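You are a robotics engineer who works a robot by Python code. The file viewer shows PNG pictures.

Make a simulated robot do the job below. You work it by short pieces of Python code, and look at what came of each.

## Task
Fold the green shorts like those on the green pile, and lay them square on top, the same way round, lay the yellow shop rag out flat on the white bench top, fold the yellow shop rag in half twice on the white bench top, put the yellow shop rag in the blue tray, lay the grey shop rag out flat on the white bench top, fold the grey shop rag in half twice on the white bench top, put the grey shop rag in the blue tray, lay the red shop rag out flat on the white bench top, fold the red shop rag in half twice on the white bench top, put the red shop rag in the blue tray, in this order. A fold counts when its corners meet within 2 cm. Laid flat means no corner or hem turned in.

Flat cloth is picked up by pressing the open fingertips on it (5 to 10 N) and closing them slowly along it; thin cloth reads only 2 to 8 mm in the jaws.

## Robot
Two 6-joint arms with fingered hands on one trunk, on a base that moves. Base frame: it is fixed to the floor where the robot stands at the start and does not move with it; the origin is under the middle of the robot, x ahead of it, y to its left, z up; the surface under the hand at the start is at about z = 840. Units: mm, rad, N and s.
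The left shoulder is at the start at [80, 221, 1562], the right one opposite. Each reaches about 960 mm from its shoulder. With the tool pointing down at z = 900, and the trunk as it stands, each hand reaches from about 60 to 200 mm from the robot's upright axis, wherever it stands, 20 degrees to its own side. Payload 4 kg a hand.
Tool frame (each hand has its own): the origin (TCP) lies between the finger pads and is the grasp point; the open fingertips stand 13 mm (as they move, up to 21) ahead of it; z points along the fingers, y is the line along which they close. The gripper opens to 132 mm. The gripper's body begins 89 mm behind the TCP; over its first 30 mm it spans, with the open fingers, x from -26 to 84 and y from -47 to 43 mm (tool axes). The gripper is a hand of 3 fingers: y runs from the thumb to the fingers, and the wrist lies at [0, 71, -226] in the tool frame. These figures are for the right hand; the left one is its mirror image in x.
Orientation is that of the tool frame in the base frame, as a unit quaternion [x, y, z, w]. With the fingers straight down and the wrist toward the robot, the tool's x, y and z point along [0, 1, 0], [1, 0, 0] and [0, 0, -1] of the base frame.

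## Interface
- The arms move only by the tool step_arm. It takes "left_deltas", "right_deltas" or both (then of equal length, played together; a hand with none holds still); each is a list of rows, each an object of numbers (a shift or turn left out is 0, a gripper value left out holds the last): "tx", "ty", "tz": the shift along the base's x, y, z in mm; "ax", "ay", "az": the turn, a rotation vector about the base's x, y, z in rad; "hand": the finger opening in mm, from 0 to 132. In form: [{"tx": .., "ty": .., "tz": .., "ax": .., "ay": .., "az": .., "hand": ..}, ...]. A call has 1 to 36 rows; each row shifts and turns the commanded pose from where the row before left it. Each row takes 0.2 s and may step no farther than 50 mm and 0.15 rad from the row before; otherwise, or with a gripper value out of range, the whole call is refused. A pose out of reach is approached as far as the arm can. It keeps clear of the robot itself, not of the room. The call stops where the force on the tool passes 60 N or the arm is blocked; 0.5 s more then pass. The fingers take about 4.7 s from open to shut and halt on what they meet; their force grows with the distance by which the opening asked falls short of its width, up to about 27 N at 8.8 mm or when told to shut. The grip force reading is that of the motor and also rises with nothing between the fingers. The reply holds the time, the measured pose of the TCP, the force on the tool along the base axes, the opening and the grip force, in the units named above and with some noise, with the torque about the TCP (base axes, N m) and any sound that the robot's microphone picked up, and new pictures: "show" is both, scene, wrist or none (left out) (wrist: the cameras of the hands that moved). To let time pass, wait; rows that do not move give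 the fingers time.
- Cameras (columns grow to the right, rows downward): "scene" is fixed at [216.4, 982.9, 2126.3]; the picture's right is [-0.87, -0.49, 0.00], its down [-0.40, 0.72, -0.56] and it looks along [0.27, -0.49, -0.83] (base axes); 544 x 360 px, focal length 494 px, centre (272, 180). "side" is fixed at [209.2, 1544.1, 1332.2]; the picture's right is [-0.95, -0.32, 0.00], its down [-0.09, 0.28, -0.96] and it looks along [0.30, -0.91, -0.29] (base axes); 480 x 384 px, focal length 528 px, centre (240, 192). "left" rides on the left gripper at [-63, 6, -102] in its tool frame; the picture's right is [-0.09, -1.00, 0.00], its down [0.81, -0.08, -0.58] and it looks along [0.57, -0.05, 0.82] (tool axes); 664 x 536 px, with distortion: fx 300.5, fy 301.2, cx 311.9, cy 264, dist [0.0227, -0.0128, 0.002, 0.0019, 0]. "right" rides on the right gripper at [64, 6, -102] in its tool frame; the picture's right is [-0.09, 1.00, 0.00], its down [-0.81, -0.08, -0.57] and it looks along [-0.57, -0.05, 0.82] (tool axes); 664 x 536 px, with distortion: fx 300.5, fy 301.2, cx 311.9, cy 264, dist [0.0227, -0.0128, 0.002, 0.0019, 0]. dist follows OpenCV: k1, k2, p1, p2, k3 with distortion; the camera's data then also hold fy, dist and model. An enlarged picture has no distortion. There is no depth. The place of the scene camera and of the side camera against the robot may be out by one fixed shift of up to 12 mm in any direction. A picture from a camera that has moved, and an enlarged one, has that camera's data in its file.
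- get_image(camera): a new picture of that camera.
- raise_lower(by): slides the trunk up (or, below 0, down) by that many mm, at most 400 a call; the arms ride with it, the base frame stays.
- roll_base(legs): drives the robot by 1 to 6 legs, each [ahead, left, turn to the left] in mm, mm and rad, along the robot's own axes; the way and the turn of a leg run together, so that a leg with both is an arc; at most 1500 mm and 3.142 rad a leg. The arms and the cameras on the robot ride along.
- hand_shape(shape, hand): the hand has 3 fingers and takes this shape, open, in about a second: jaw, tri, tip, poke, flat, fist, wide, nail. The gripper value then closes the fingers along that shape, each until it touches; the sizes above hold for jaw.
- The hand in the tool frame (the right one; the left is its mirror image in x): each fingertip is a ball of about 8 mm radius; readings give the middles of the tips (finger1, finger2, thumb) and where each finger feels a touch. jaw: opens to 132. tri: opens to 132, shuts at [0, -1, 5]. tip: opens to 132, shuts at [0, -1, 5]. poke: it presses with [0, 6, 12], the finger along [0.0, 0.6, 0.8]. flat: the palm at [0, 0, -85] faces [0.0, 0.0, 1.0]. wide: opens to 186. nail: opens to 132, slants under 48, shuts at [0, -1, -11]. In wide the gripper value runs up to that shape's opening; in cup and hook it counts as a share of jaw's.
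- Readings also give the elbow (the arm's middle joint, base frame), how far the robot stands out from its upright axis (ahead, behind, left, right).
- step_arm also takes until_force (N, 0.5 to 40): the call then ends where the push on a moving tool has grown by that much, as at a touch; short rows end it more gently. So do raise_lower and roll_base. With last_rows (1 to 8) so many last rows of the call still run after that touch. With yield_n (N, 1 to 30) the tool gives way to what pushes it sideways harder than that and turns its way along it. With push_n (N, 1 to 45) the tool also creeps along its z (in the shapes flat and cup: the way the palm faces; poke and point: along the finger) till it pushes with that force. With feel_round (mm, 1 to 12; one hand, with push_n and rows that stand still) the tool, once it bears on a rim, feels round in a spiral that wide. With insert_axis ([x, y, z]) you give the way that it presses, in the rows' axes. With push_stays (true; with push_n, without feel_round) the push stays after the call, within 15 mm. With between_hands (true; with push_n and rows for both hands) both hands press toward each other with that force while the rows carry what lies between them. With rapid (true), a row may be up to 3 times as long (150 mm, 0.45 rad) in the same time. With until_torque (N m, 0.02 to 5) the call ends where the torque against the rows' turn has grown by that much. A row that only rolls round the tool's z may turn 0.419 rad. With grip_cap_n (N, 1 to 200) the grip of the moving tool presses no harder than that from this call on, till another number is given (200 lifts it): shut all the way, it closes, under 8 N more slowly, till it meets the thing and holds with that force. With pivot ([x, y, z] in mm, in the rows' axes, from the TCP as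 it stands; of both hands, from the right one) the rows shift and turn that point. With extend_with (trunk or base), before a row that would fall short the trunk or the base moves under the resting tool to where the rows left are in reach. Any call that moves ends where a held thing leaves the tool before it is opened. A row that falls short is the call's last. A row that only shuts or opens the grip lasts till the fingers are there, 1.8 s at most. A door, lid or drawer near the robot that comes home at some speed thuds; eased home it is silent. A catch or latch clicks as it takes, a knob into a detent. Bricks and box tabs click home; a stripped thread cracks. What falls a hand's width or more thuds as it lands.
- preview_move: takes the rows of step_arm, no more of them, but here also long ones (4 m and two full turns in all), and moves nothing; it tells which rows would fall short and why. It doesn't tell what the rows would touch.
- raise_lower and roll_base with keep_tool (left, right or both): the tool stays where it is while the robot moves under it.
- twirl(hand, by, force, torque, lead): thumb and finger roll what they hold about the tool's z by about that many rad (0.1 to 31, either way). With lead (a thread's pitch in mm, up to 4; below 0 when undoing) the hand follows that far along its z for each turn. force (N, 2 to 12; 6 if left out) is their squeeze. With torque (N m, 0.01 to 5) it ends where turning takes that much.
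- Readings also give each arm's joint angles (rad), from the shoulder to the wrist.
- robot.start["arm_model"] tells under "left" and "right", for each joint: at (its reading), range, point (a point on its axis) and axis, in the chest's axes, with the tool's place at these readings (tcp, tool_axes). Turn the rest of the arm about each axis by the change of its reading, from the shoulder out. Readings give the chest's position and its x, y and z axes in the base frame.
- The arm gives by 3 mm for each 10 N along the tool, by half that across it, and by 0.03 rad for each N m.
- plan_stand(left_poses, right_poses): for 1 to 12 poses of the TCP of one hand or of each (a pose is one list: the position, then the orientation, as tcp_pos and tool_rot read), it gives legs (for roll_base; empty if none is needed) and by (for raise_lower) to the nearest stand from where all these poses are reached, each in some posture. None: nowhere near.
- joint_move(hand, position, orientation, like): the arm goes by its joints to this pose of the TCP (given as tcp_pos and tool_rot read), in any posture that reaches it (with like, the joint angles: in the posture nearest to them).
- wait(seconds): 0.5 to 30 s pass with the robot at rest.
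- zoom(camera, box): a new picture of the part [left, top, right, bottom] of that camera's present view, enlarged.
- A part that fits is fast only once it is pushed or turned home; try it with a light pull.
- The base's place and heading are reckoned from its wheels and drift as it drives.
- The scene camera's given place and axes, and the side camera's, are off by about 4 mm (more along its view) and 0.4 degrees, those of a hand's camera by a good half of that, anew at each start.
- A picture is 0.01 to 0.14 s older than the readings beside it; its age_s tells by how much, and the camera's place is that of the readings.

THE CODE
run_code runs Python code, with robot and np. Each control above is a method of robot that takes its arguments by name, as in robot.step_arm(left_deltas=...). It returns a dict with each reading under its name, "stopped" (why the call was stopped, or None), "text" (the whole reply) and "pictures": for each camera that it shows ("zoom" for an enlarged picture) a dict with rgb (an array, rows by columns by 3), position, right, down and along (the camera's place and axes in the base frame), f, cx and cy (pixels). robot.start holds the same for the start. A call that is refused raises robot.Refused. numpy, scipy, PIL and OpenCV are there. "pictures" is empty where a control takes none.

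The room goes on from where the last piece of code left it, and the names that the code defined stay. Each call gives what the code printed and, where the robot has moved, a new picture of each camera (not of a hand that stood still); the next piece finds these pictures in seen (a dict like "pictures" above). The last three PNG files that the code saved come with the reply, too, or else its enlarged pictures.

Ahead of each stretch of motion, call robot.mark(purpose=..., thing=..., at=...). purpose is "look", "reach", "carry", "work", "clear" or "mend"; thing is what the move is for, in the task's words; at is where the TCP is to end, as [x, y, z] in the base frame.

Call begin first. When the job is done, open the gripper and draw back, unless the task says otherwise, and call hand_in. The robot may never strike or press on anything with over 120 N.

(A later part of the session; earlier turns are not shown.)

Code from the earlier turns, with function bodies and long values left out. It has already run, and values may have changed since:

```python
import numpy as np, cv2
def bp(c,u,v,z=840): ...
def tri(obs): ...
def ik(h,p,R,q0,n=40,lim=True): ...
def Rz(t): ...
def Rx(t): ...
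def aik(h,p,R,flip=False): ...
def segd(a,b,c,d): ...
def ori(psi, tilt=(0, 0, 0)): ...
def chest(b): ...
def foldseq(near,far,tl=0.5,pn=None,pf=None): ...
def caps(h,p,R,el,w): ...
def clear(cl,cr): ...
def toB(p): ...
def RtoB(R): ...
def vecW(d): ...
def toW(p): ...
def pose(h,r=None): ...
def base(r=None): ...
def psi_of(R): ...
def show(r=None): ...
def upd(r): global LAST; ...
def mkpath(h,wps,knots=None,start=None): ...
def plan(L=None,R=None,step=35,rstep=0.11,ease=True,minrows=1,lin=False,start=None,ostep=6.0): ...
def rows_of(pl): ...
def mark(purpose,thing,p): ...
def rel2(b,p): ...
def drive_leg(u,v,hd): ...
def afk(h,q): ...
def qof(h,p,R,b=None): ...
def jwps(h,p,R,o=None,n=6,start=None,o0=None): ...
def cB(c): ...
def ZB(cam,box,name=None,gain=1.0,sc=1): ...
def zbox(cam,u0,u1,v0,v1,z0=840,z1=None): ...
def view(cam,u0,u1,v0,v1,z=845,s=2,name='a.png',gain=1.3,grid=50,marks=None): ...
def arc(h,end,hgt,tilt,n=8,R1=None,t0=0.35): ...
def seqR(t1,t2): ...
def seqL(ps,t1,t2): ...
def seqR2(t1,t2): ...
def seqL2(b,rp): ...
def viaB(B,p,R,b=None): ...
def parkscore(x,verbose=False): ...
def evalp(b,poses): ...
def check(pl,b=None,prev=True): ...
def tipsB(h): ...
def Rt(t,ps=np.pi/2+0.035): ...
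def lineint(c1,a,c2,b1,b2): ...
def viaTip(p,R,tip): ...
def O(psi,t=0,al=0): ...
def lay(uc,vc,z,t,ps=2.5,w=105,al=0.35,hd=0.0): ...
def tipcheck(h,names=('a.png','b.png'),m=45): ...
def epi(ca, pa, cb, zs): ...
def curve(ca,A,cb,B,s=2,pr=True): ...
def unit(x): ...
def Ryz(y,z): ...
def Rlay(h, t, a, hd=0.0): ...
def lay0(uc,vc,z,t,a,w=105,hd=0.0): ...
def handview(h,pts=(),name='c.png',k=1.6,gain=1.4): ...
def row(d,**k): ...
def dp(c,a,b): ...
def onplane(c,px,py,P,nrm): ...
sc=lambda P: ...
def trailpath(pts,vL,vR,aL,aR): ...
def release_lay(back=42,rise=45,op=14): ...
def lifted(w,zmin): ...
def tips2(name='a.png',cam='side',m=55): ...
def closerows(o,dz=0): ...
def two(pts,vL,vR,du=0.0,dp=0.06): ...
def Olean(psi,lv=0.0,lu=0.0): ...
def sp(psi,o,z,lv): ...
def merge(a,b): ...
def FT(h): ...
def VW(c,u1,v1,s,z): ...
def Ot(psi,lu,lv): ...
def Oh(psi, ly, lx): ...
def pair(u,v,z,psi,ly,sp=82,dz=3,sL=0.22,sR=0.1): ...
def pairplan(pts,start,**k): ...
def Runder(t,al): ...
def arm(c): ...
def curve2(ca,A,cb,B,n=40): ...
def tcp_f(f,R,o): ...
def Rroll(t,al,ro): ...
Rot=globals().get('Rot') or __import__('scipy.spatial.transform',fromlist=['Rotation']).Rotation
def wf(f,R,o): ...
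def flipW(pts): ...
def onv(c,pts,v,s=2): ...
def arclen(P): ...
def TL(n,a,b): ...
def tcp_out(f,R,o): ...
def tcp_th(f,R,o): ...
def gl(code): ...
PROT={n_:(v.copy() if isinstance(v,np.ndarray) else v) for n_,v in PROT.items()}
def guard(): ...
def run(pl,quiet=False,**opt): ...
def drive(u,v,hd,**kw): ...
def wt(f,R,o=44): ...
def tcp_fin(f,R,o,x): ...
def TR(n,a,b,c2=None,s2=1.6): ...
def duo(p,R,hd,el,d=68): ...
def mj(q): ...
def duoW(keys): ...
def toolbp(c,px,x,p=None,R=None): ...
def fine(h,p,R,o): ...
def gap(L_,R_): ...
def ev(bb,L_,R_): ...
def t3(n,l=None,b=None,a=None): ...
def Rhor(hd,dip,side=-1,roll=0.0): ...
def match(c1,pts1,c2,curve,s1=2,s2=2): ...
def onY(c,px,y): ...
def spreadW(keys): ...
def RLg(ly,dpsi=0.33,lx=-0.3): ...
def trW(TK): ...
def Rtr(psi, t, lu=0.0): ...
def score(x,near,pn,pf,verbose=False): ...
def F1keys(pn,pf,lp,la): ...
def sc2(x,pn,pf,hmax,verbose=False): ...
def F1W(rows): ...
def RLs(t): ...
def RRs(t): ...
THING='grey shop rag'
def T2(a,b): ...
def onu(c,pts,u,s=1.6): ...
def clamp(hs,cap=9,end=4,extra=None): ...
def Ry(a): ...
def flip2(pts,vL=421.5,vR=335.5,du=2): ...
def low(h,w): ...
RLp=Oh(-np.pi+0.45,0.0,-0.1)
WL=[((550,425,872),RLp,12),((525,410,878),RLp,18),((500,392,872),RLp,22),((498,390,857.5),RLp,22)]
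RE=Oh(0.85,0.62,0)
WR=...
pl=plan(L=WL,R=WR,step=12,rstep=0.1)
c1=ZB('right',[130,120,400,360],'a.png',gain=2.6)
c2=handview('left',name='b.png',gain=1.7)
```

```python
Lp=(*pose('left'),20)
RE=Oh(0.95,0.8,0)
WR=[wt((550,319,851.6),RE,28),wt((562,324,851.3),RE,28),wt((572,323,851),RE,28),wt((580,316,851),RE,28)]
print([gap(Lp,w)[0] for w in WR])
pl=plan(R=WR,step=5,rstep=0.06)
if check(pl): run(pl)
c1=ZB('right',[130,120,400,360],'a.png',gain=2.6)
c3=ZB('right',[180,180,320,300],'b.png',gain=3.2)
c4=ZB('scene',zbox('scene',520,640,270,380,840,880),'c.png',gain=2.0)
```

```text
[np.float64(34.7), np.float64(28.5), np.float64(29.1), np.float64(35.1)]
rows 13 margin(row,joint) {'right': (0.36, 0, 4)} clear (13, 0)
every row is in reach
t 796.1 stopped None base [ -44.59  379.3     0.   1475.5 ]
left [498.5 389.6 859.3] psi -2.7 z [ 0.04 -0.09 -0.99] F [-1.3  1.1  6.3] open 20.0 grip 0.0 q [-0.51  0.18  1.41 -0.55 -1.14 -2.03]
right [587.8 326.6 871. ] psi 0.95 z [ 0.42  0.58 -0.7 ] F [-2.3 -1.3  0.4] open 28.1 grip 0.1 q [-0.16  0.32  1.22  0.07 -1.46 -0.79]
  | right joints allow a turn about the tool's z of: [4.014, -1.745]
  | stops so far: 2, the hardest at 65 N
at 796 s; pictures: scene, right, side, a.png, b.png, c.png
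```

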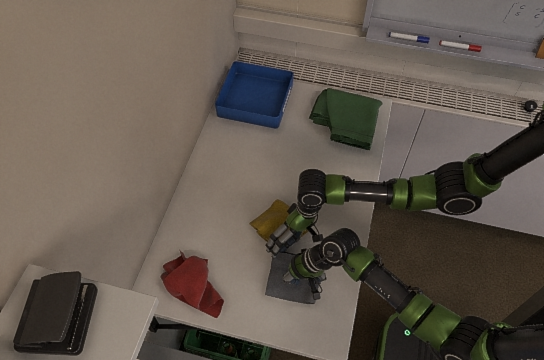

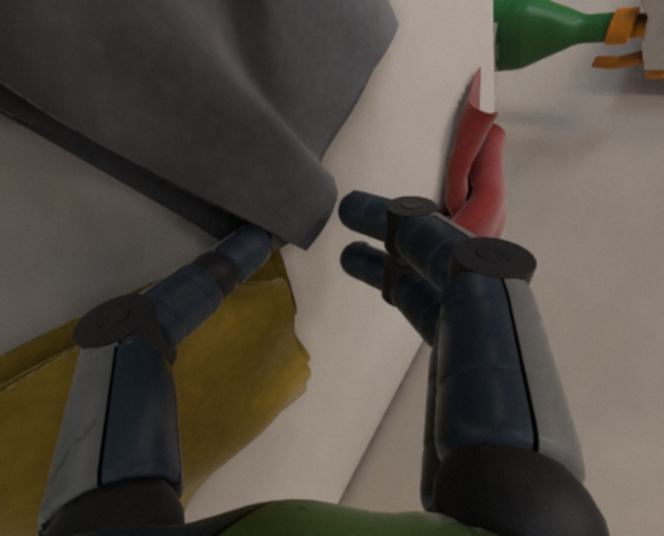

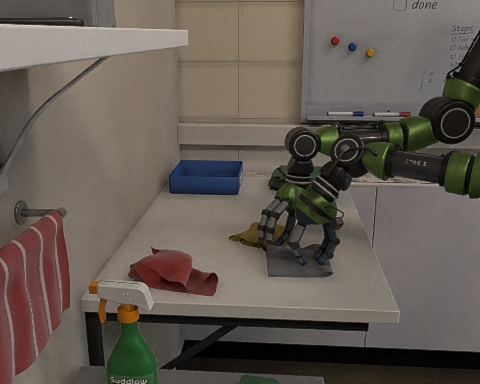

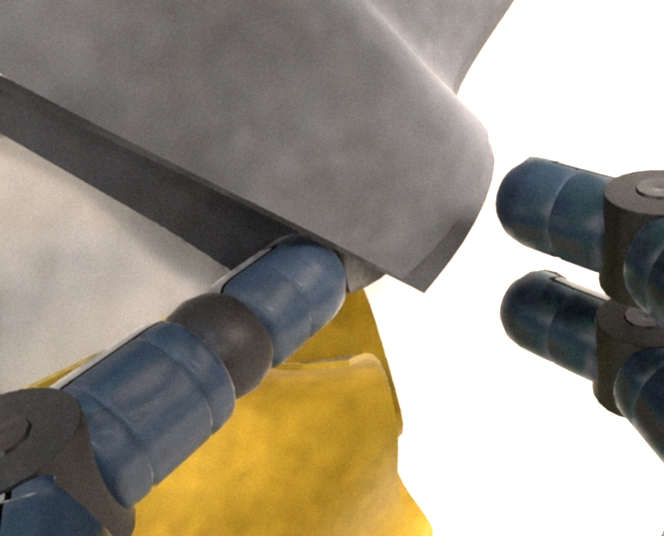

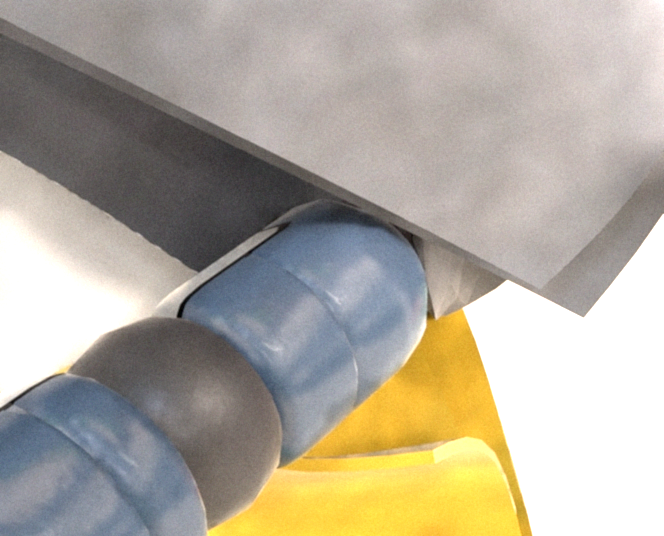

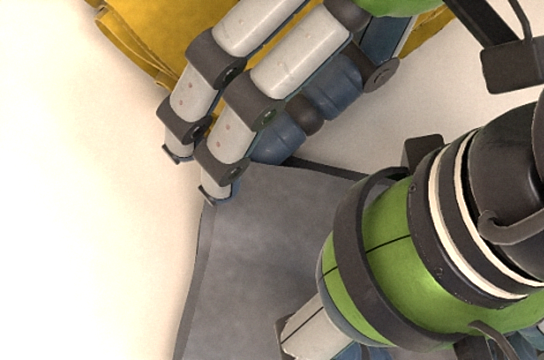

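```python
WR=[wt((586,315,850.5),Oh(0.95,0.72,0),28),wt((589,314,848.5),Oh(0.95,0.66,0),28)]
pl=plan(R=WR,step=4,rstep=0.06)
run(pl,quiet=True)
r=upd(robot.wait(seconds=1.5));show()
c3=ZB('right',[180,180,320,300],'b.png',gain=3.2)
WR=[wt((587,311,858),Oh(0.95,0.68,0),28),wt((572,292,882),Oh(1.3,0.65,0),28)]
pl=plan(R=WR,step=10,rstep=0.1)
if check(pl): run(pl,quiet=True)
c1=ZB('right',[180,130,340,270],'a.png',gain=3.0)
c4=ZB('scene',zbox('scene',540,630,280,360,840,870),'c.png',gain=2.0)
```

```text
t 799.1 stopped None base [ -45.02  379.61    0.   1475.5 ]
left [498.7 389.7 859.2] psi -2.7 z [ 0.04 -0.1  -0.99] F [ 0.7 -0.4  4.7] open 20.5 grip 0.1 q [-0.51  0.18  1.41 -0.55 -1.14 -2.03]
right [598.3 328.1 867.4] psi 0.94 z [ 0.36  0.5  -0.79] F [-3.6  0.7  5. ] open 27.6 grip 0.0 q [-0.2   0.42  1.09 -0.02 -1.54 -0.75]
  | stops so far: 2, the hardest at 65 N
rows 7 margin(row,joint) {'right': (0.39, 7, 4)} clear (23, 0)
every row is in reach
at 801 s; pictures: scene, right, side, b.png, a.png, c.png
```

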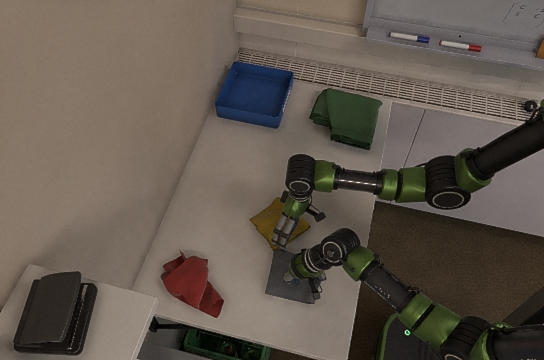

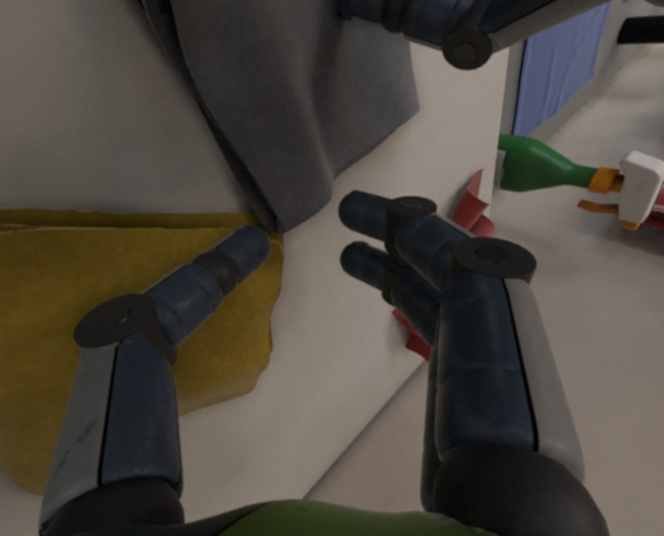

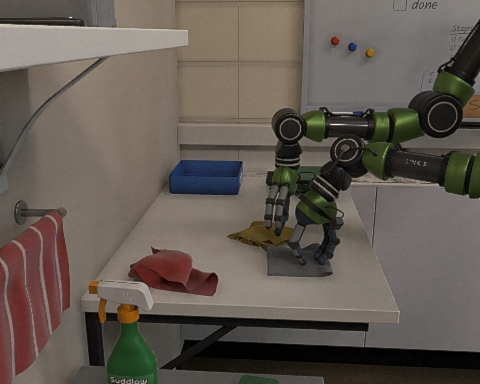

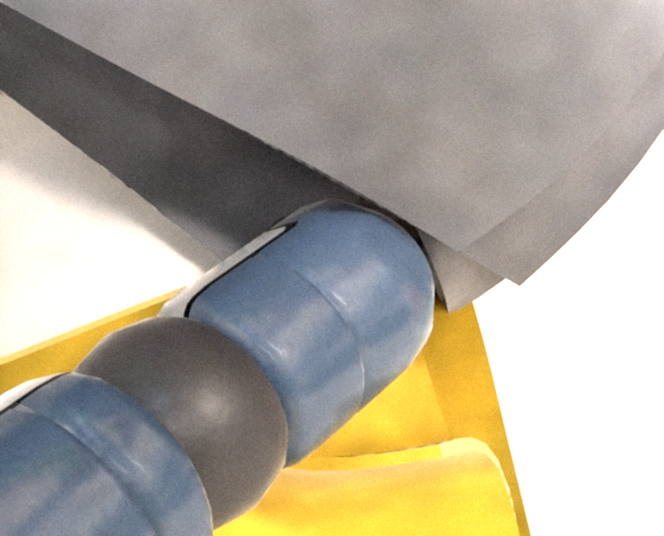

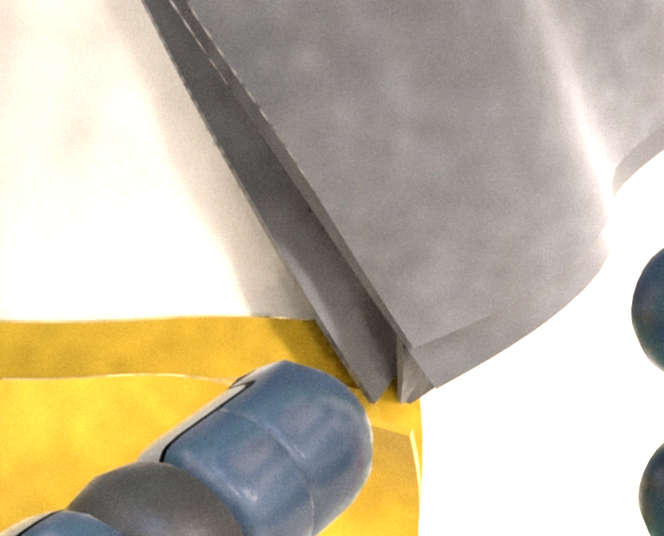

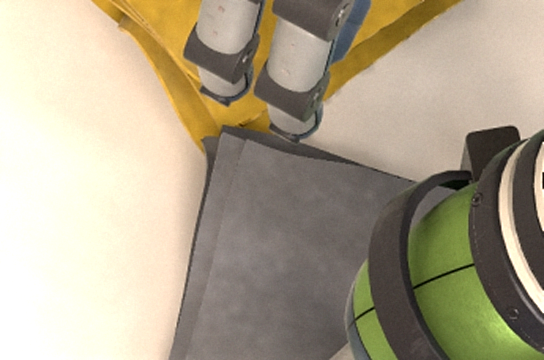

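```python
c4a=arm(c4)
for nm,a,b_ in[('Qp',(375,402),(222,125)),('P',(405,402),(203,139)),('Q',(437,387),(221,133)),('D',(413,348),(246,140))]:
    print(nm,tri([(c1,*a),(c4a,*b_)]))
mark('clear',THING,(505,410,905))
pL,RL_=pose('left')
WL=[(pL+[0,2,14],RL_,22),((505,410,905),Oh(-np.pi+0.4,0,-0.12),26)]
WR=[((575,285,925),Oh(1.6,0.4,0),28)]
pl=plan(L=WL,R=WR+WR,step=18)
if check(pl): run(pl,quiet=True)
r=upd(robot.wait(seconds=1.5))
c=ZB('side',zbox('side',440,760,150,450,840,900),'a.png',gain=1.5)
c2=handview('left',name='b.png',gain=1.7)
c4=ZB('scene',zbox('scene',440,760,110,460,840,880),'c.png',gain=1.8)
```

```text
Qp (array([600.4, 308.8, 844.1]), [2.4, 2.4])
P (array([605. , 313.7, 842.2]), [2.3, 2.3])
Q (array([598.9, 315.5, 852.7]), [2.5, 2.5])
D (array([591.3, 315.2, 851.8]), [2.3, 2.3])
rows 8 margin(row,joint) {'left': (0.81, 8, 5), 'right': (0.3, 8, 4)} clear (61, 0)
every row is in reach
at 805 s; pictures: scene, right, left, side, a.png, b.png, c.png
```

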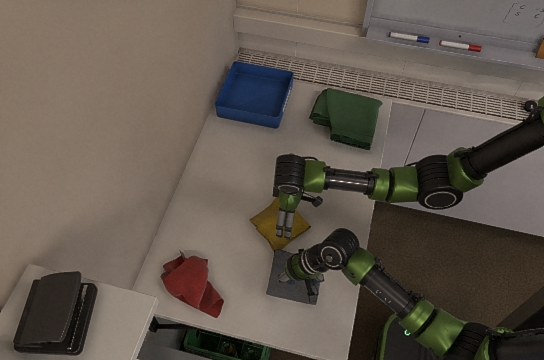

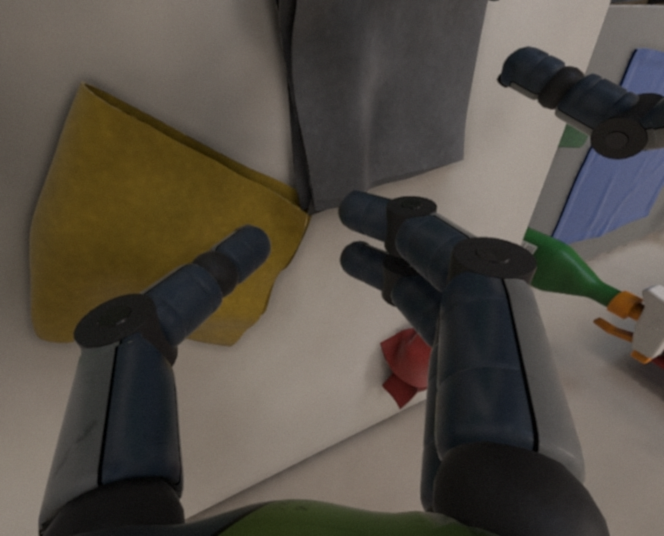

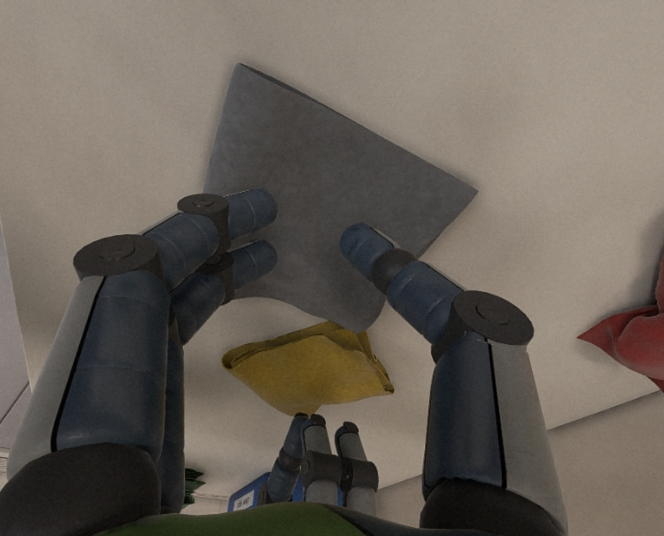

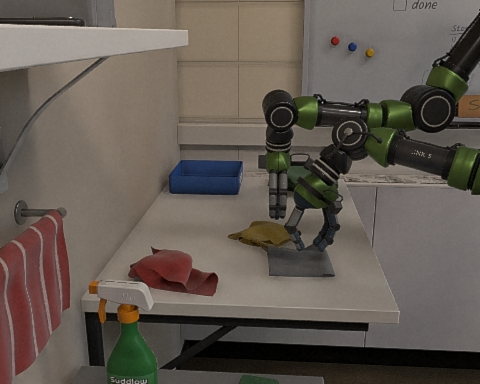

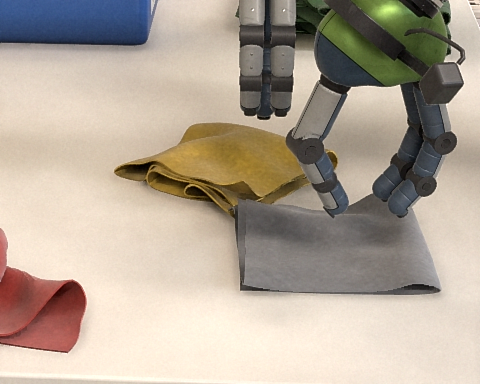

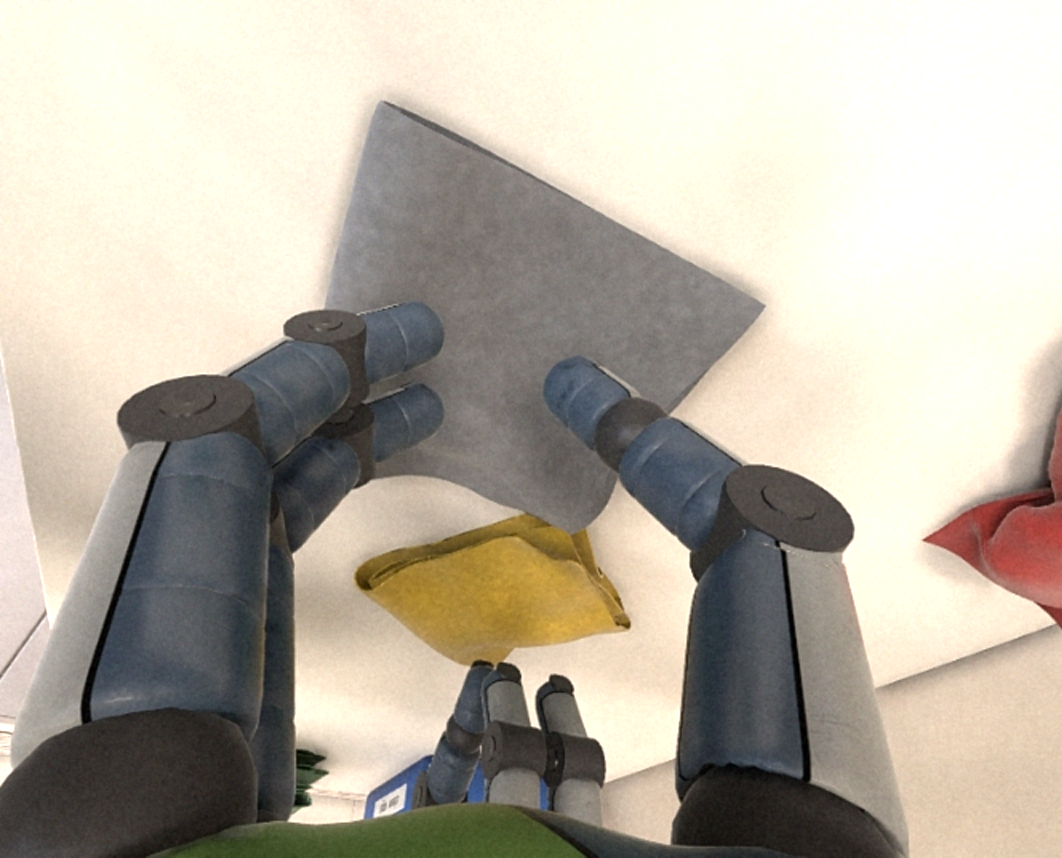

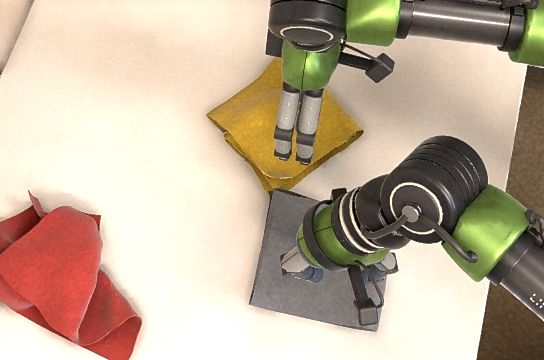

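```python
c4a=arm(c4)
for nm,(x,y,z) in dict(link=(272,191,843),near=(363,131,848),farT=(208,115,850),farB=(222,141,848),T=(275,178,860),gfarL=(250,305,846),gnearL=(377,332,846)).items(): print(nm,bp(c4a,x,y,z))
c5=ZB('side',zbox('side',590,760,200,330,840,880),'a.png',gain=1.7)
c6=ZB('right',[15,65,345,365],'b.png',gain=2.0)
c7=ZB('left',[210,300,410,430],'c.png',gain=2.0)
```

```text
link [601.7 311.5 843. ]
near [518.9 215.1 848. ]
farT [695.9 240.  850. ]
farB [671.6 267.4 848. ]
T [600.4 303.2 860. ]
gfarL [591.4 446.4 846. ]
gnearL [455.8 441.8 846. ]
at 805 s; pictures: a.png, b.png, c.png
```

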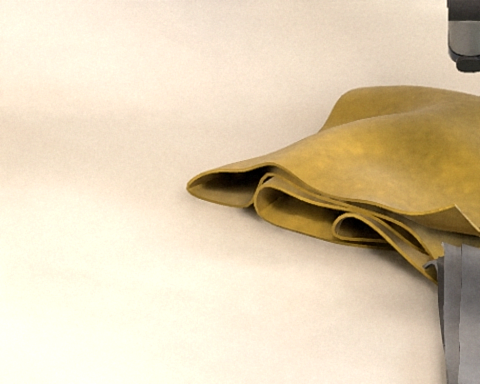

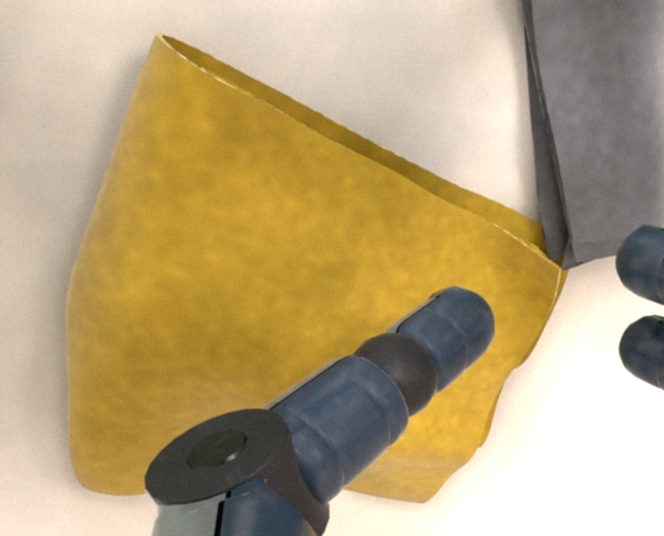

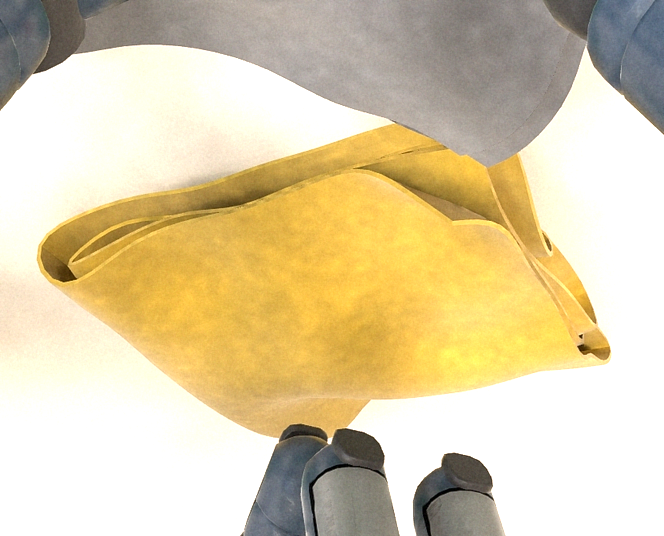

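```python
c5=ZB('side',zbox('side',600,710,235,315,840,872),'a.png',gain=1.8,sc=2)
c8=ZB('scene',zbox('scene',590,705,225,320,840,865),'b.png',gain=1.9,sc=2)
print(c5['rgb'].shape)
c9=ZB('right',[250,170,330,270],'c.png',gain=2.6)
```

```text
(384, 480, 3)
at 805 s; pictures: a.png, b.png, c.png
```

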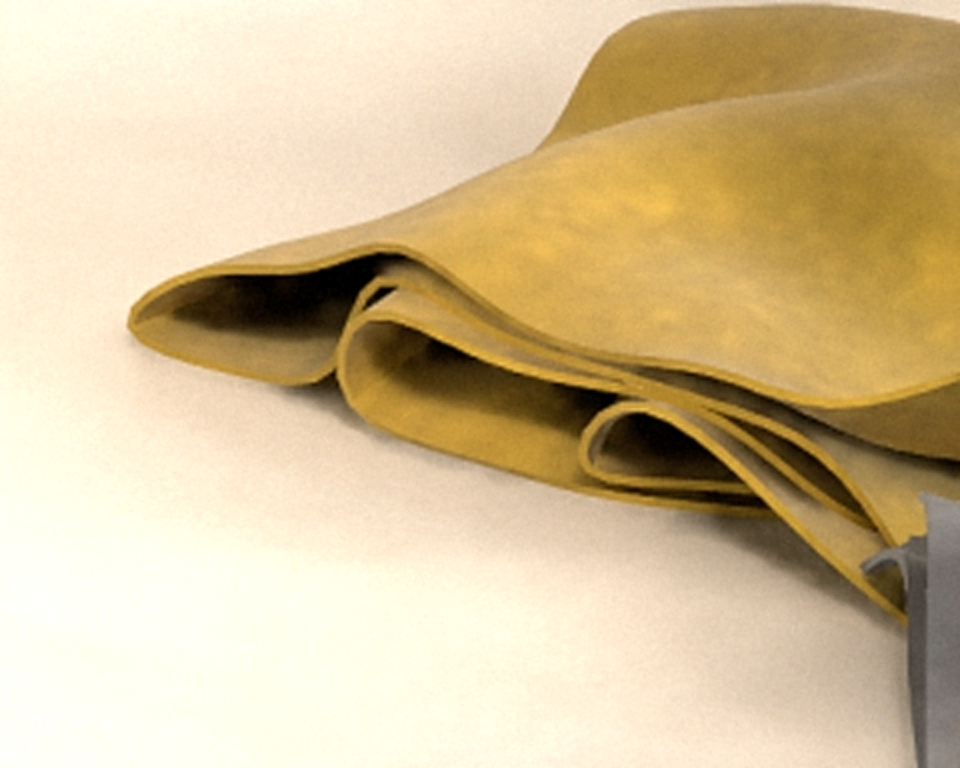

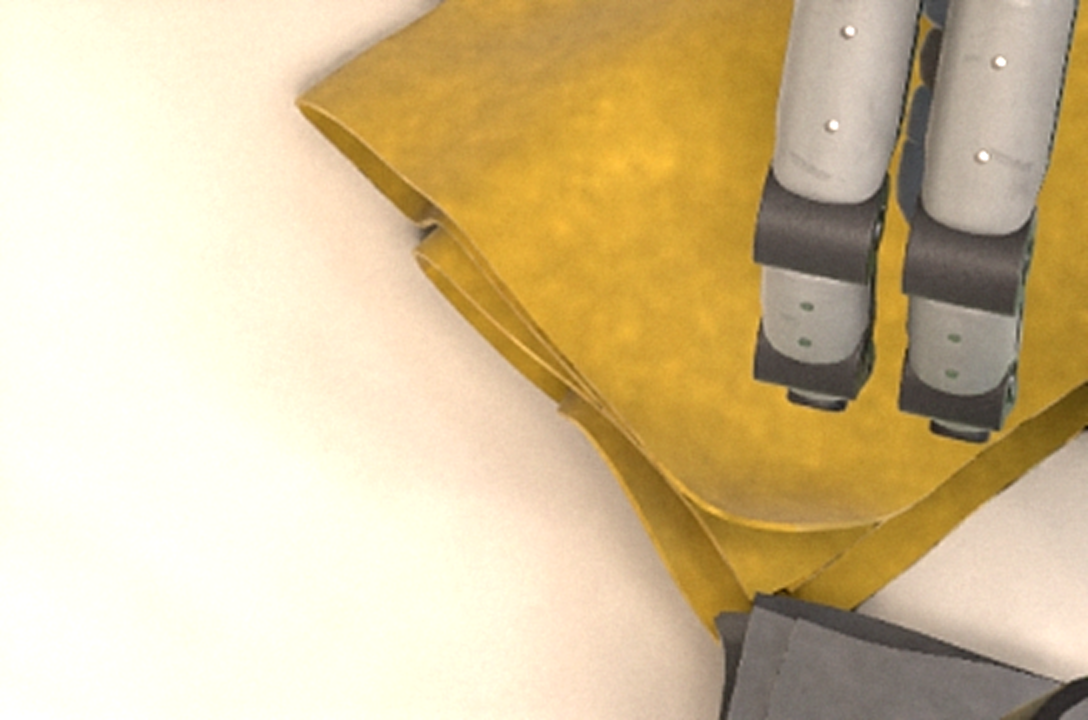

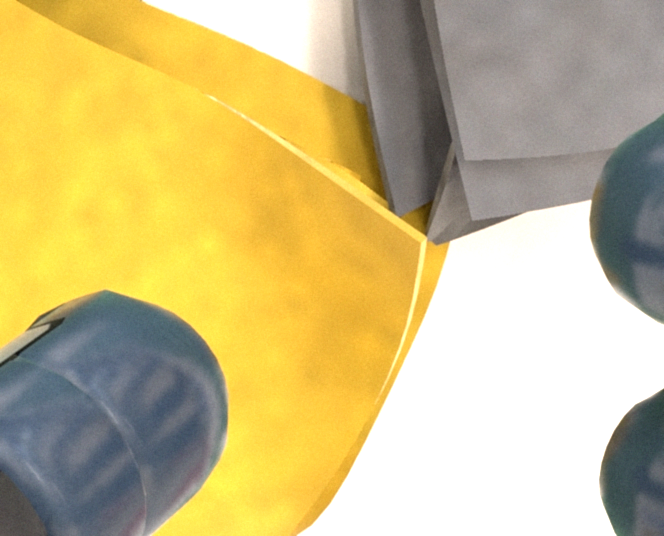

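```python
cs=ZB('side',zbox('side',570,630,270,330,840,880),'a.png',gain=1.7)
L0=np.array([602,312.]);b=base()
def dragW(L1,thG,thY,psiL0,psiR0,pG,pY,oL=50,oR=50,zL=859,zR=859.5,n=6):
    WL=[];WR=[]
    for s in np.linspace(0,1,n+1):
        Lk=L0+(np.array(L1)-L0)*s
        g=Lk+Rz(thG*s)[:2,:2]@(np.array(pG)-L0);y=Lk+Rz(thY*s)[:2,:2]@(np.array(pY)-L0)
        WL.append(((g[0],g[1],zL),O(psiL0+thG*s),oL));WR.append(((y[0],y[1],zR),O(psiR0+thY*s),oR))
    return WL,WR
for hd in(0,-0.2,-0.35):
  for v1 in(310,340):
    thG=np.pi+hd-np.radians(138.3);thY=hd+np.radians(85)
    L1=(312+195*np.cos(hd),v1)
    WL,WR=dragW(L1,thG,thY,-3.0,1.6,(520,385),(605,258))
    print(hd,v1,[ (ev(b,a,b_),round(evalp(b,{'left':(a[0],a[1]),'right':(b_[0],b_[1])})[1])) for a,b_ in list(zip(WL,WR))[::3]])
    d=np.array([np.cos(hd),np.sin(hd)]);Lk=np.array(L1)
    far=((560,80,950),O(2.5))
    print('    flip',[ev(b,((*(Lk+d*s),z),Rz(hd)@Oh(np.pi,ly,0)),far)[:8] for s,z,ly in[(-170,850,-1.1),(-110,965,-0.6),(0,1005,-0.1),(110,965,0.08),(160,885,0.1),(205,885,0.0)]])
```

```text
Traceback (most recent call last):
  File "code421", line 15, in <module>
    print(hd,v1,[ (ev(b,a,b_),round(evalp(b,{'left':(a[0],a[1]),'right':(b_[0],b_[1])})[1])) for a,b_ in list(zip(WL,WR))[::3]])
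                   ~~^^^^^^^^
  File "code326", line 3, in ev
    o,cc=evalp(np.array(bb,float),{'left':(np.array(L_[0],float),L_[1]),'right':(np.array(R_[0],float),R_[1])})
         ~~~~~^^^^^^^^^^^^^^^^^^^^^^^^^^^^^^^^^^^^^^^^^^^^^^^^^^^^^^^^^^^^^^^^^^^^^^^^^^^^^^^^^^^^^^^^^^^^^^^^^
  File "code41", line 6, in evalp
    q,mar,el,w=aik(h,pl,Rl);cs[h]=caps(h,pl,Rl,el,w)
               ~~~^^^^^^^^^
  File "code9", line 14, in aik
    c=(D*D-L1*L1-L2*L2)/(2*L1*L2)
           ~~^~~
TypeError: can't multiply sequence by non-int of type 'tuple'
at 805 s; pictures: a.png
```

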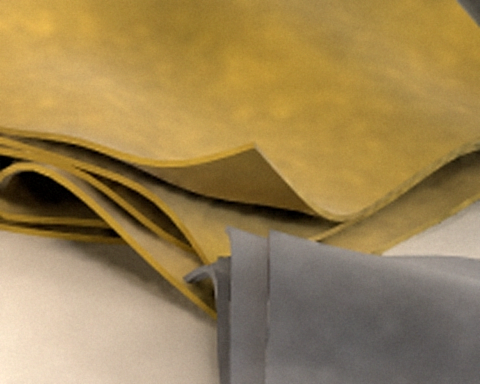

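```python
L1=PROT['L1'];guard();print(list(PROT))
print('T tip',tri([(arm(cs),255,148),(c9,425,240)]))
LK0=np.array([602,312.]);b=base()
def dragW(LK1,thG,thY,psiL0,psiR0,pG,pY,oL=50,oR=50,zL=859,zR=859.5,n=6):
    WL=[];WR=[]
    for s in np.linspace(0,1,n+1):
        Lk=LK0+(np.array(LK1)-LK0)*s
        g=Lk+Rz(thG*s)[:2,:2]@(np.array(pG)-LK0);y=Lk+Rz(thY*s)[:2,:2]@(np.array(pY)-LK0)
        WL.append(((g[0],g[1],zL),O(psiL0+thG*s),oL));WR.append(((y[0],y[1],zR),O(psiR0+thY*s),oR))
    return WL,WR
for hd in(0,-0.2,-0.35):
  for v1 in(310,340):
    thG=np.pi+hd-np.radians(138.3);thY=hd+np.radians(85)
    Lk=np.array((312+195*np.cos(hd),v1))
    WL,WR=dragW(Lk,thG,thY,-3.0,1.6,(520,385),(605,258))
    print(hd,v1,[ (ev(b,a,b_),round(evalp(b,{'left':(a[0],a[1]),'right':(b_[0],b_[1])})[1])) for a,b_ in list(zip(WL,WR))[::3]])
    d=np.array([np.cos(hd),np.sin(hd)])
    far=((560,80,950),O(2.5))
    print('    flip',[ev(b,((*(Lk+d*s),z),Rz(hd)@Oh(np.pi,ly,0)),far)[:8] for s,z,ly in[(-170,850,-1.1),(-110,965,-0.6),(0,1005,-0.1),(110,965,0.08),(160,885,0.1),(205,885,0.0)]])
```

```text
['RT', 'S0', 'CAL', 'MD', 'L2', 'A2', 'R0', 'L1', 'A1', 'RG', 'WO', 'SH', 'JI']
T tip (array([592.1, 305.2, 866.9]), [2.2, 2.2])
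0 310 [('L0.63/5 R0.08/2', 12), ('L0.68/4 R0.55/4', -41), ('L0.36/4 R0.35/5', -71)]
    flip ['L0.52/4 ', 'L0.74/2 ', 'L0.48/5 ', 'L0.42/5 ', 'L-0.27/2', 'L-0.47/2']
0 340 [('L0.63/5 R0.08/2', 12), ('L0.69/4 R0.51/4', -37), ('L0.37/4 R0.42/5', -71)]
    flip ['L0.54/4 ', 'L0.68/2 ', 'L0.43/5 ', 'L0.36/5 ', 'L-0.16/2', 'L-0.36/2']
-0.2 310 [('L0.63/5 R0.08/2', 12), ('L0.75/4 R0.55/4', -29), ('L0.49/4 R0.59/5', -63)]
    flip ['L0.65/0 ', 'L0.62/2 ', 'L0.27/5 ', 'L0.22/5 ', 'L-0.31/2', 'L-0.52/2']
-0.2 340 [('L0.63/5 R0.08/2', 12), ('L0.76/4 R0.52/4', -25), ('L0.51/4 R0.65/5', -56)]
    flip ['L0.70/0 ', 'L0.57/2 ', 'L0.21/5 ', 'L0.17/5 ', 'L-0.19/2', 'L-0.41/2']
-0.35 310 [('L0.63/5 R0.08/2', 12), ('L0.80/4 R0.58/4', -20), ('L0.59/4 R0.75/5', -44)]
    flip ['L0.53/3 ', 'L0.56/2 ', 'L0.11/5 ', 'L0.08/5 ', 'L-0.28/5', 'L-0.50/2']
-0.35 340 [('L0.63/5 R0.08/2', 12), ('L0.81/4 R0.54/4', -16), ('L0.61/4 R0.81/5', -36)]
    flip ['L0.43/3 ', 'L0.52/2 ', 'L0.05/5 ', 'L0.02/5 ', 'L-0.16/5', 'L-0.38/5']
at 805 s; pictures: none, as the robot has not moved
```

```python
b=base()
def clr(b,a,b_): return round(evalp(b,{'left':(np.array(a[0],float),a[1]),'right':(np.array(b_[0],float),b_[1])})[1])
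for psiL,psiR,lvR in[(-2.7,1.6,0.1),(-2.4,1.6,0.15),(-2.0,1.6,0.15),(-2.7,1.6,0.25)]:
  for dv in(0,40):
    o=[]
    for s in(0,0.5,1):
        d=np.array([-147,dv,0])*s
        a=(np.array([545,405,859])+d,Olean(psiL,-0.08,0),40);b_=(np.array([604,258,860])+d,Olean(psiR,lvR,0.05),50)
        o.append((ev(b,a,b_),clr(b,a,b_)))
    print(psiL,psiR,lvR,dv,o)
far=((420,20,980),O(2.6))
for dv in(0,40):
    Lk=np.array([455,312+dv])
    W_=[((336,418+dv,848),O(-0.6,1.1,-0.6)),((365,392+dv,940),O(-0.7,0.8,-0.6)),((455,312+dv,1000),Olean(-1.1,-0.2,0.35)),((464,215+dv,965),Olean(-1.4,0.0,0.2)),((469,160+dv,890),Olean(-1.48,0.12,0.1)),((472,115+dv,890),Olean(-1.48,0.05,0.1))]
    print(dv,[ev(b,w,far)[:8] for w in W_])
```

```text
-2.7 1.6 0.1 0 [('L0.89/5 R0.26/4', 24), ('L0.82/4 R0.35/4', 24), ('L0.75/4 R0.26/4', 27)]
-2.7 1.6 0.1 40 [('L0.89/5 R0.26/4', 24), ('L0.84/4 R0.34/4', 27), ('L0.79/4 R0.22/4', 33)]
-2.4 1.6 0.15 0 [('L0.75/4 R0.30/4', 13), ('L0.64/4 R0.37/4', 14), ('L0.55/4 R0.28/4', 16)]
-2.4 1.6 0.15 40 [('L0.75/4 R0.30/4', 13), ('L0.65/4 R0.36/4', 16), ('L0.60/4 R0.24/4', 21)]
-2.0 1.6 0.15 0 [('L0.52/4 R0.30/4', -9), ('L0.40/4 R0.37/4', -9), ('L0.30/4 R0.28/4', -7)]
-2.0 1.6 0.15 40 [('L0.52/4 R0.30/4', -9), ('L0.41/4 R0.36/4', -7), ('L0.35/4 R0.24/4', -5)]
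-2.7 1.6 0.25 0 [('L0.89/5 R0.35/4', 53), ('L0.82/4 R0.40/4', 53), ('L0.75/4 R0.32/4', 55)]
-2.7 1.6 0.25 40 [('L0.89/5 R0.35/4', 53), ('L0.84/4 R0.39/4', 56), ('L0.79/4 R0.29/4', 60)]
0 ['L0.67/1 ', 'L0.31/4 ', 'L-0.19/4', 'L-0.08/4', 'L-0.56/4', 'L-0.75/2']
40 ['L0.52/1 ', 'L0.33/4 ', 'L-0.19/4', 'L-0.12/4', 'L-0.29/2', 'L-0.47/2']
at 805 s; pictures: none, as the robot has not moved
```

```python
far=((420,-60,980),O(2.6))
def flipG(Lk,a,hd1=-1.48,r0=160):
    Lk=np.array(Lk,float);out=[]
    for th,t,hd,r in[(0,1.1,-0.73,r0),(0.6,0.85,-0.73,r0-6),(1.57,0.15,-1.1,r0-8),(2.35,0.0,hd1,r0-8),(2.9,-0.1,hd1,r0-10),(3.0,-0.05,hd1,r0+40)]:
        d=np.array([np.cos(hd),np.sin(hd)]);p=Lk-d*r*np.cos(th);out.append(((p[0],p[1],848+r*np.sin(th)),Rlay('left',t,-a,hd),0))
    return out
for bb in[(-44,379,0,1475),(-44,300,0,1475),(0,300,0,1475),(0,260,0,1475),(0,260,0,1535),(-44,240,0,1535)]:
    for a in(0.3,0.5):
        print(bb,a,[ev(bb,w,far)[:8] for w in flipG((455,332),a)])
print([np.round(w[0]) for w in flipG((455,332),0.5)])
```

```text
(-44, 379, 0, 1475) 0.3 ['L0.65/1 ', 'L0.42/4 ', 'L-0.28/4', 'L-0.03/4', 'L-0.22/2', 'L-0.54/2']
(-44, 379, 0, 1475) 0.5 ['L0.69/1 ', 'L0.35/4 ', 'L-0.23/4', 'L0.02/4 ', 'L-0.12/2', 'L-0.46/2']
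(-44, 300, 0, 1475) 0.3 ['L0.44/1 ', 'L0.41/2 ', 'L-0.26/4', 'L-0.06/4', 'L0.11/4 ', 'L-0.00/2']
(-44, 300, 0, 1475) 0.5 ['L0.57/1 ', 'L0.44/2 ', 'L-0.19/4', 'L0.02/4 ', 'L0.15/4 ', 'L0.09/4 ']
(0, 300, 0, 1475) 0.3 ['L0.46/1 ', 'L0.34/2 ', 'L-0.32/4', 'L-0.13/4', 'L0.02/4 ', 'L0.13/4 ']
(0, 300, 0, 1475) 0.5 ['L0.48/1 ', 'L0.38/2 ', 'L-0.25/4', 'L-0.06/4', 'L0.06/4 ', 'L0.15/4 ']
(0, 260, 0, 1475) 0.3 ['L0.02/1 ', 'L0.32/2 ', 'L-0.29/4', 'L-0.11/4', 'L0.00/4 ', 'L0.07/4 ']
(0, 260, 0, 1475) 0.5 ['L0.44/1 ', 'L0.35/2 ', 'L-0.21/4', 'L-0.03/4', 'L0.05/4 ', 'L0.11/4 ']
(0, 260, 0, 1535) 0.3 ['L0.05/1 ', 'L0.51/2 ', 'L-0.15/4', 'L0.01/4 ', 'L0.16/4 ', 'L0.12/4 ']
(0, 260, 0, 1535) 0.5 ['L0.52/1 ', 'L0.54/2 ', 'L-0.08/4', 'L0.08/4 ', 'L0.20/4 ', 'L0.18/4 ']
(-44, 240, 0, 1535) 0.3 ['L0.01/1 ', 'L0.32/2 ', 'L-0.08/4', 'L0.09/4 ', 'L0.25/4 ', 'L0.02/2 ']
(-44, 240, 0, 1535) 0.5 ['L0.29/1 ', 'L0.54/2 ', 'L-0.01/4', 'L0.17/4 ', 'L0.28/4 ', 'L0.10/4 ']
[array([336., 439., 848.]), array([360., 417., 935.]), array([ 455.,  332., 1000.]), array([465., 226., 956.]), array([468., 187., 884.]), array([473., 135., 876.])]
at 805 s; pictures: none, as the robot has not moved
```

```python
farL=((350,620,980),O(-2.8))
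def Rfu(hd,t,a): return Rz(hd)@Oh(np.pi,-t,0)@Rot.from_rotvec([0,a,0]).as_matrix()
print(Rfu(0,1.1,0.3)[:,2].round(2))
def flipR(Lk,a,hd0=-0.73,hd1=-1.48,r0=160):
    Lk=np.array(Lk,float);out=[]
    for th,t,hd,r in[(0,1.05,hd0,r0),(0.6,0.75,hd0,r0-6),(1.57,0.05,(hd0+hd1)/2,r0-8),(2.35,-0.3,hd1,r0-8),(2.9,-0.5,hd1,r0-10),(3.0,-0.4,hd1,r0+40)]:
        d=np.array([np.cos(hd),np.sin(hd)]);p=Lk-d*r*np.cos(th);out.append(((p[0],p[1],848+r*np.sin(th)),Rfu(hd,t,a),0))
    return out
for bb in[(-44,379,0,1475),(-44,379,0,1535)]:
  for Lk,hd0 in[((455,312),-0.73),((455,240),-0.73),((485,270),-0.45)]:
    for a in(-0.4,-0.2,0,0.2):
        print(bb[3],Lk,a,[ev(bb,farL,w).split()[1] for w in flipR(Lk,a,hd0)])
```

```text
[ 0.85 -0.3  -0.43]
1475 (455, 312) -0.4 ['R0.18/4', 'R0.41/4', 'R0.39/4', 'R0.42/4', 'R0.67/4', 'R0.72/4']
1475 (455, 312) -0.2 ['R0.08/4', 'R0.28/4', 'R0.23/4', 'R0.25/4', 'R0.49/4', 'R0.55/4']
1475 (455, 312) 0 ['R-0.02/4', 'R0.15/4', 'R0.10/4', 'R0.11/4', 'R0.35/4', 'R0.41/4']
1475 (455, 312) 0.2 ['R-0.28/4', 'R0.04/4', 'R-0.01/4', 'R0.01/4', 'R0.25/4', 'R0.31/4']
1475 (455, 240) -0.4 ['R0.24/4', 'R0.52/4', 'R0.48/2', 'R0.49/4', 'R0.70/4', 'R0.77/4']
1475 (455, 240) -0.2 ['R0.14/4', 'R0.37/4', 'R0.32/4', 'R0.32/4', 'R0.53/4', 'R0.60/4']
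1475 (455, 240) 0 ['R0.04/4', 'R0.24/4', 'R0.17/4', 'R0.17/4', 'R0.39/4', 'R0.46/4']
1475 (455, 240) 0.2 ['R-0.05/4', 'R0.12/4', 'R0.06/4', 'R0.07/4', 'R0.30/4', 'R0.37/4']
1475 (485, 270) -0.4 ['R0.52/4', 'R0.69/2', 'R0.56/2', 'R0.47/4', 'R0.69/4', 'R0.76/4']
1475 (485, 270) -0.2 ['R0.39/4', 'R0.72/4', 'R0.40/4', 'R0.30/4', 'R0.53/4', 'R0.59/4']
1475 (485, 270) 0 ['R0.26/4', 'R0.53/4', 'R0.26/4', 'R0.17/4', 'R0.40/4', 'R0.47/4']
1475 (485, 270) 0.2 ['R0.14/4', 'R0.38/4', 'R0.15/4', 'R0.08/4', 'R0.32/4', 'R0.38/4']
1535 (455, 312) -0.4 ['R-0.13/4', 'R0.43/4', 'R0.51/4', 'R0.58/4', 'R0.84/4', 'R0.90/4']
1535 (455, 312) -0.2 ['R-0.29/4', 'R0.30/4', 'R0.35/4', 'R0.41/4', 'R0.67/4', 'R0.72/4']
1535 (455, 312) 0 ['R-0.50/4', 'R0.19/4', 'R0.21/4', 'R0.27/4', 'R0.53/4', 'R0.58/4']
1535 (455, 312) 0.2 ['R-0.75/4', 'R0.08/4', 'R0.11/4', 'R0.17/4', 'R0.44/4', 'R0.49/4']
1535 (455, 240) -0.4 ['R0.17/4', 'R0.53/4', 'R0.62/2', 'R0.66/4', 'R0.87/4', 'R0.94/4']
1535 (455, 240) -0.2 ['R0.04/4', 'R0.39/4', 'R0.45/4', 'R0.48/4', 'R0.70/4', 'R0.77/4']
1535 (455, 240) 0 ['R-0.14/4', 'R0.26/4', 'R0.30/4', 'R0.33/4', 'R0.57/4', 'R0.64/4']
1535 (455, 240) 0.2 ['R-0.37/4', 'R0.15/4', 'R0.18/4', 'R0.22/4', 'R0.49/4', 'R0.56/4']
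1535 (485, 270) -0.4 ['R0.42/4', 'R0.77/1', 'R0.70/2', 'R0.63/4', 'R0.87/4', 'R0.93/4']
1535 (485, 270) -0.2 ['R0.33/4', 'R0.73/4', 'R0.53/4', 'R0.46/4', 'R0.70/4', 'R0.77/4']
1535 (485, 270) 0 ['R0.17/4', 'R0.55/4', 'R0.38/4', 'R0.33/4', 'R0.58/4', 'R0.65/4']
1535 (485, 270) 0.2 ['R-0.05/4', 'R0.40/4', 'R0.27/4', 'R0.23/4', 'R0.49/4', 'R0.41/4']
at 805 s; pictures: none, as the robot has not moved
```

```python
THING='grey shop rag and the yellow one joined to it'
RLd=Olean(-2.75,-0.06,0)
RE=Oh(1.45,0.72,0)
WL=[((512,408,885),RLd,34),((516,406,872),RLd,36),((518,405,858),RLd,36)]
WR=[wt((597,276,880),RE,28),wt((596,287,865),RE,28),wt((595,297,853.5),RE,28)]
LK1=np.array([480,270.])
def dragW2(thG,thY,n=6):
    A_=[];B_=[]
    for s in np.linspace(0,1,n+1)[1:]:
        Lk=LK0+(LK1-LK0)*s
        g=Lk+Rz(thG*s)[:2,:2]@(np.array([518,405])-LK0);y=Lk+Rz(thY*s)[:2,:2]@(np.array([595,297])-LK0)
        A_.append(((g[0],g[1],858),Rz(thG*s)@RLd,36));B_.append(wt((y[0],y[1],853.5),Rz(thY*s)@RE,28))
    return A_,B_
DL,DR=dragW2(0.28,0.4)
b=base()
print([(gap(a,b_)[0],clr(b,a,b_),ev(b,a,b_)) for a,b_ in [(WL[-1],WR[-1]),(DL[2],DR[2]),(DL[-1],DR[-1])]],DL[-1][0])
mark('reach',THING,WR[-1][0])
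pl=plan(L=WL,R=WR,step=10,rstep=0.1)
if check(pl): run(pl)
c1=ZB('right',[130,120,400,360],'a.png',gain=2.4)
c4=ZB('side',zbox('side',540,700,220,360,840,890),'b.png',gain=1.6)
```

```text
[(np.float64(72.0), 72, 'L0.85/5 R0.42/4'), (np.float64(72.6), 72, 'L0.71/4 R0.48/4'), (np.float64(73.3), 35, 'L0.50/4 R0.42/4')] (np.float64(373.5702678654327), np.float64(336.1642812835162), 858)
rows 9 margin(row,joint) {'left': (0.81, 4, 5), 'right': (0.3, 0, 4)} clear (72, 9)
every row is in reach
t 806.7 stopped None base [ -43.65  378.95    0.   1475.5 ]
left [518.  404.9 858.4] psi -2.75 z [-0.   -0.06 -1.  ] F [-0.7 -1.1  0.3] open 35.4 grip 0.0 q [-0.47  0.24  1.35 -0.52 -1.12 -2.15]
right [597.3 311.7 872. ] psi 1.44 z [ 0.08  0.65 -0.75] F [-1.5 -1.9  0.6] open 27.4 grip 0.0 q [-0.11  0.52  0.94  0.02 -1.45 -1.34]
  | left joints allow a turn about the tool's z of: [0.524, -5.411]
  | right joints allow a turn about the tool's z of: [0.698, -1.396]
  | stops so far: 2, the hardest at 65 N
at 807 s; pictures: scene, right, left, side, a.png, b.png
```

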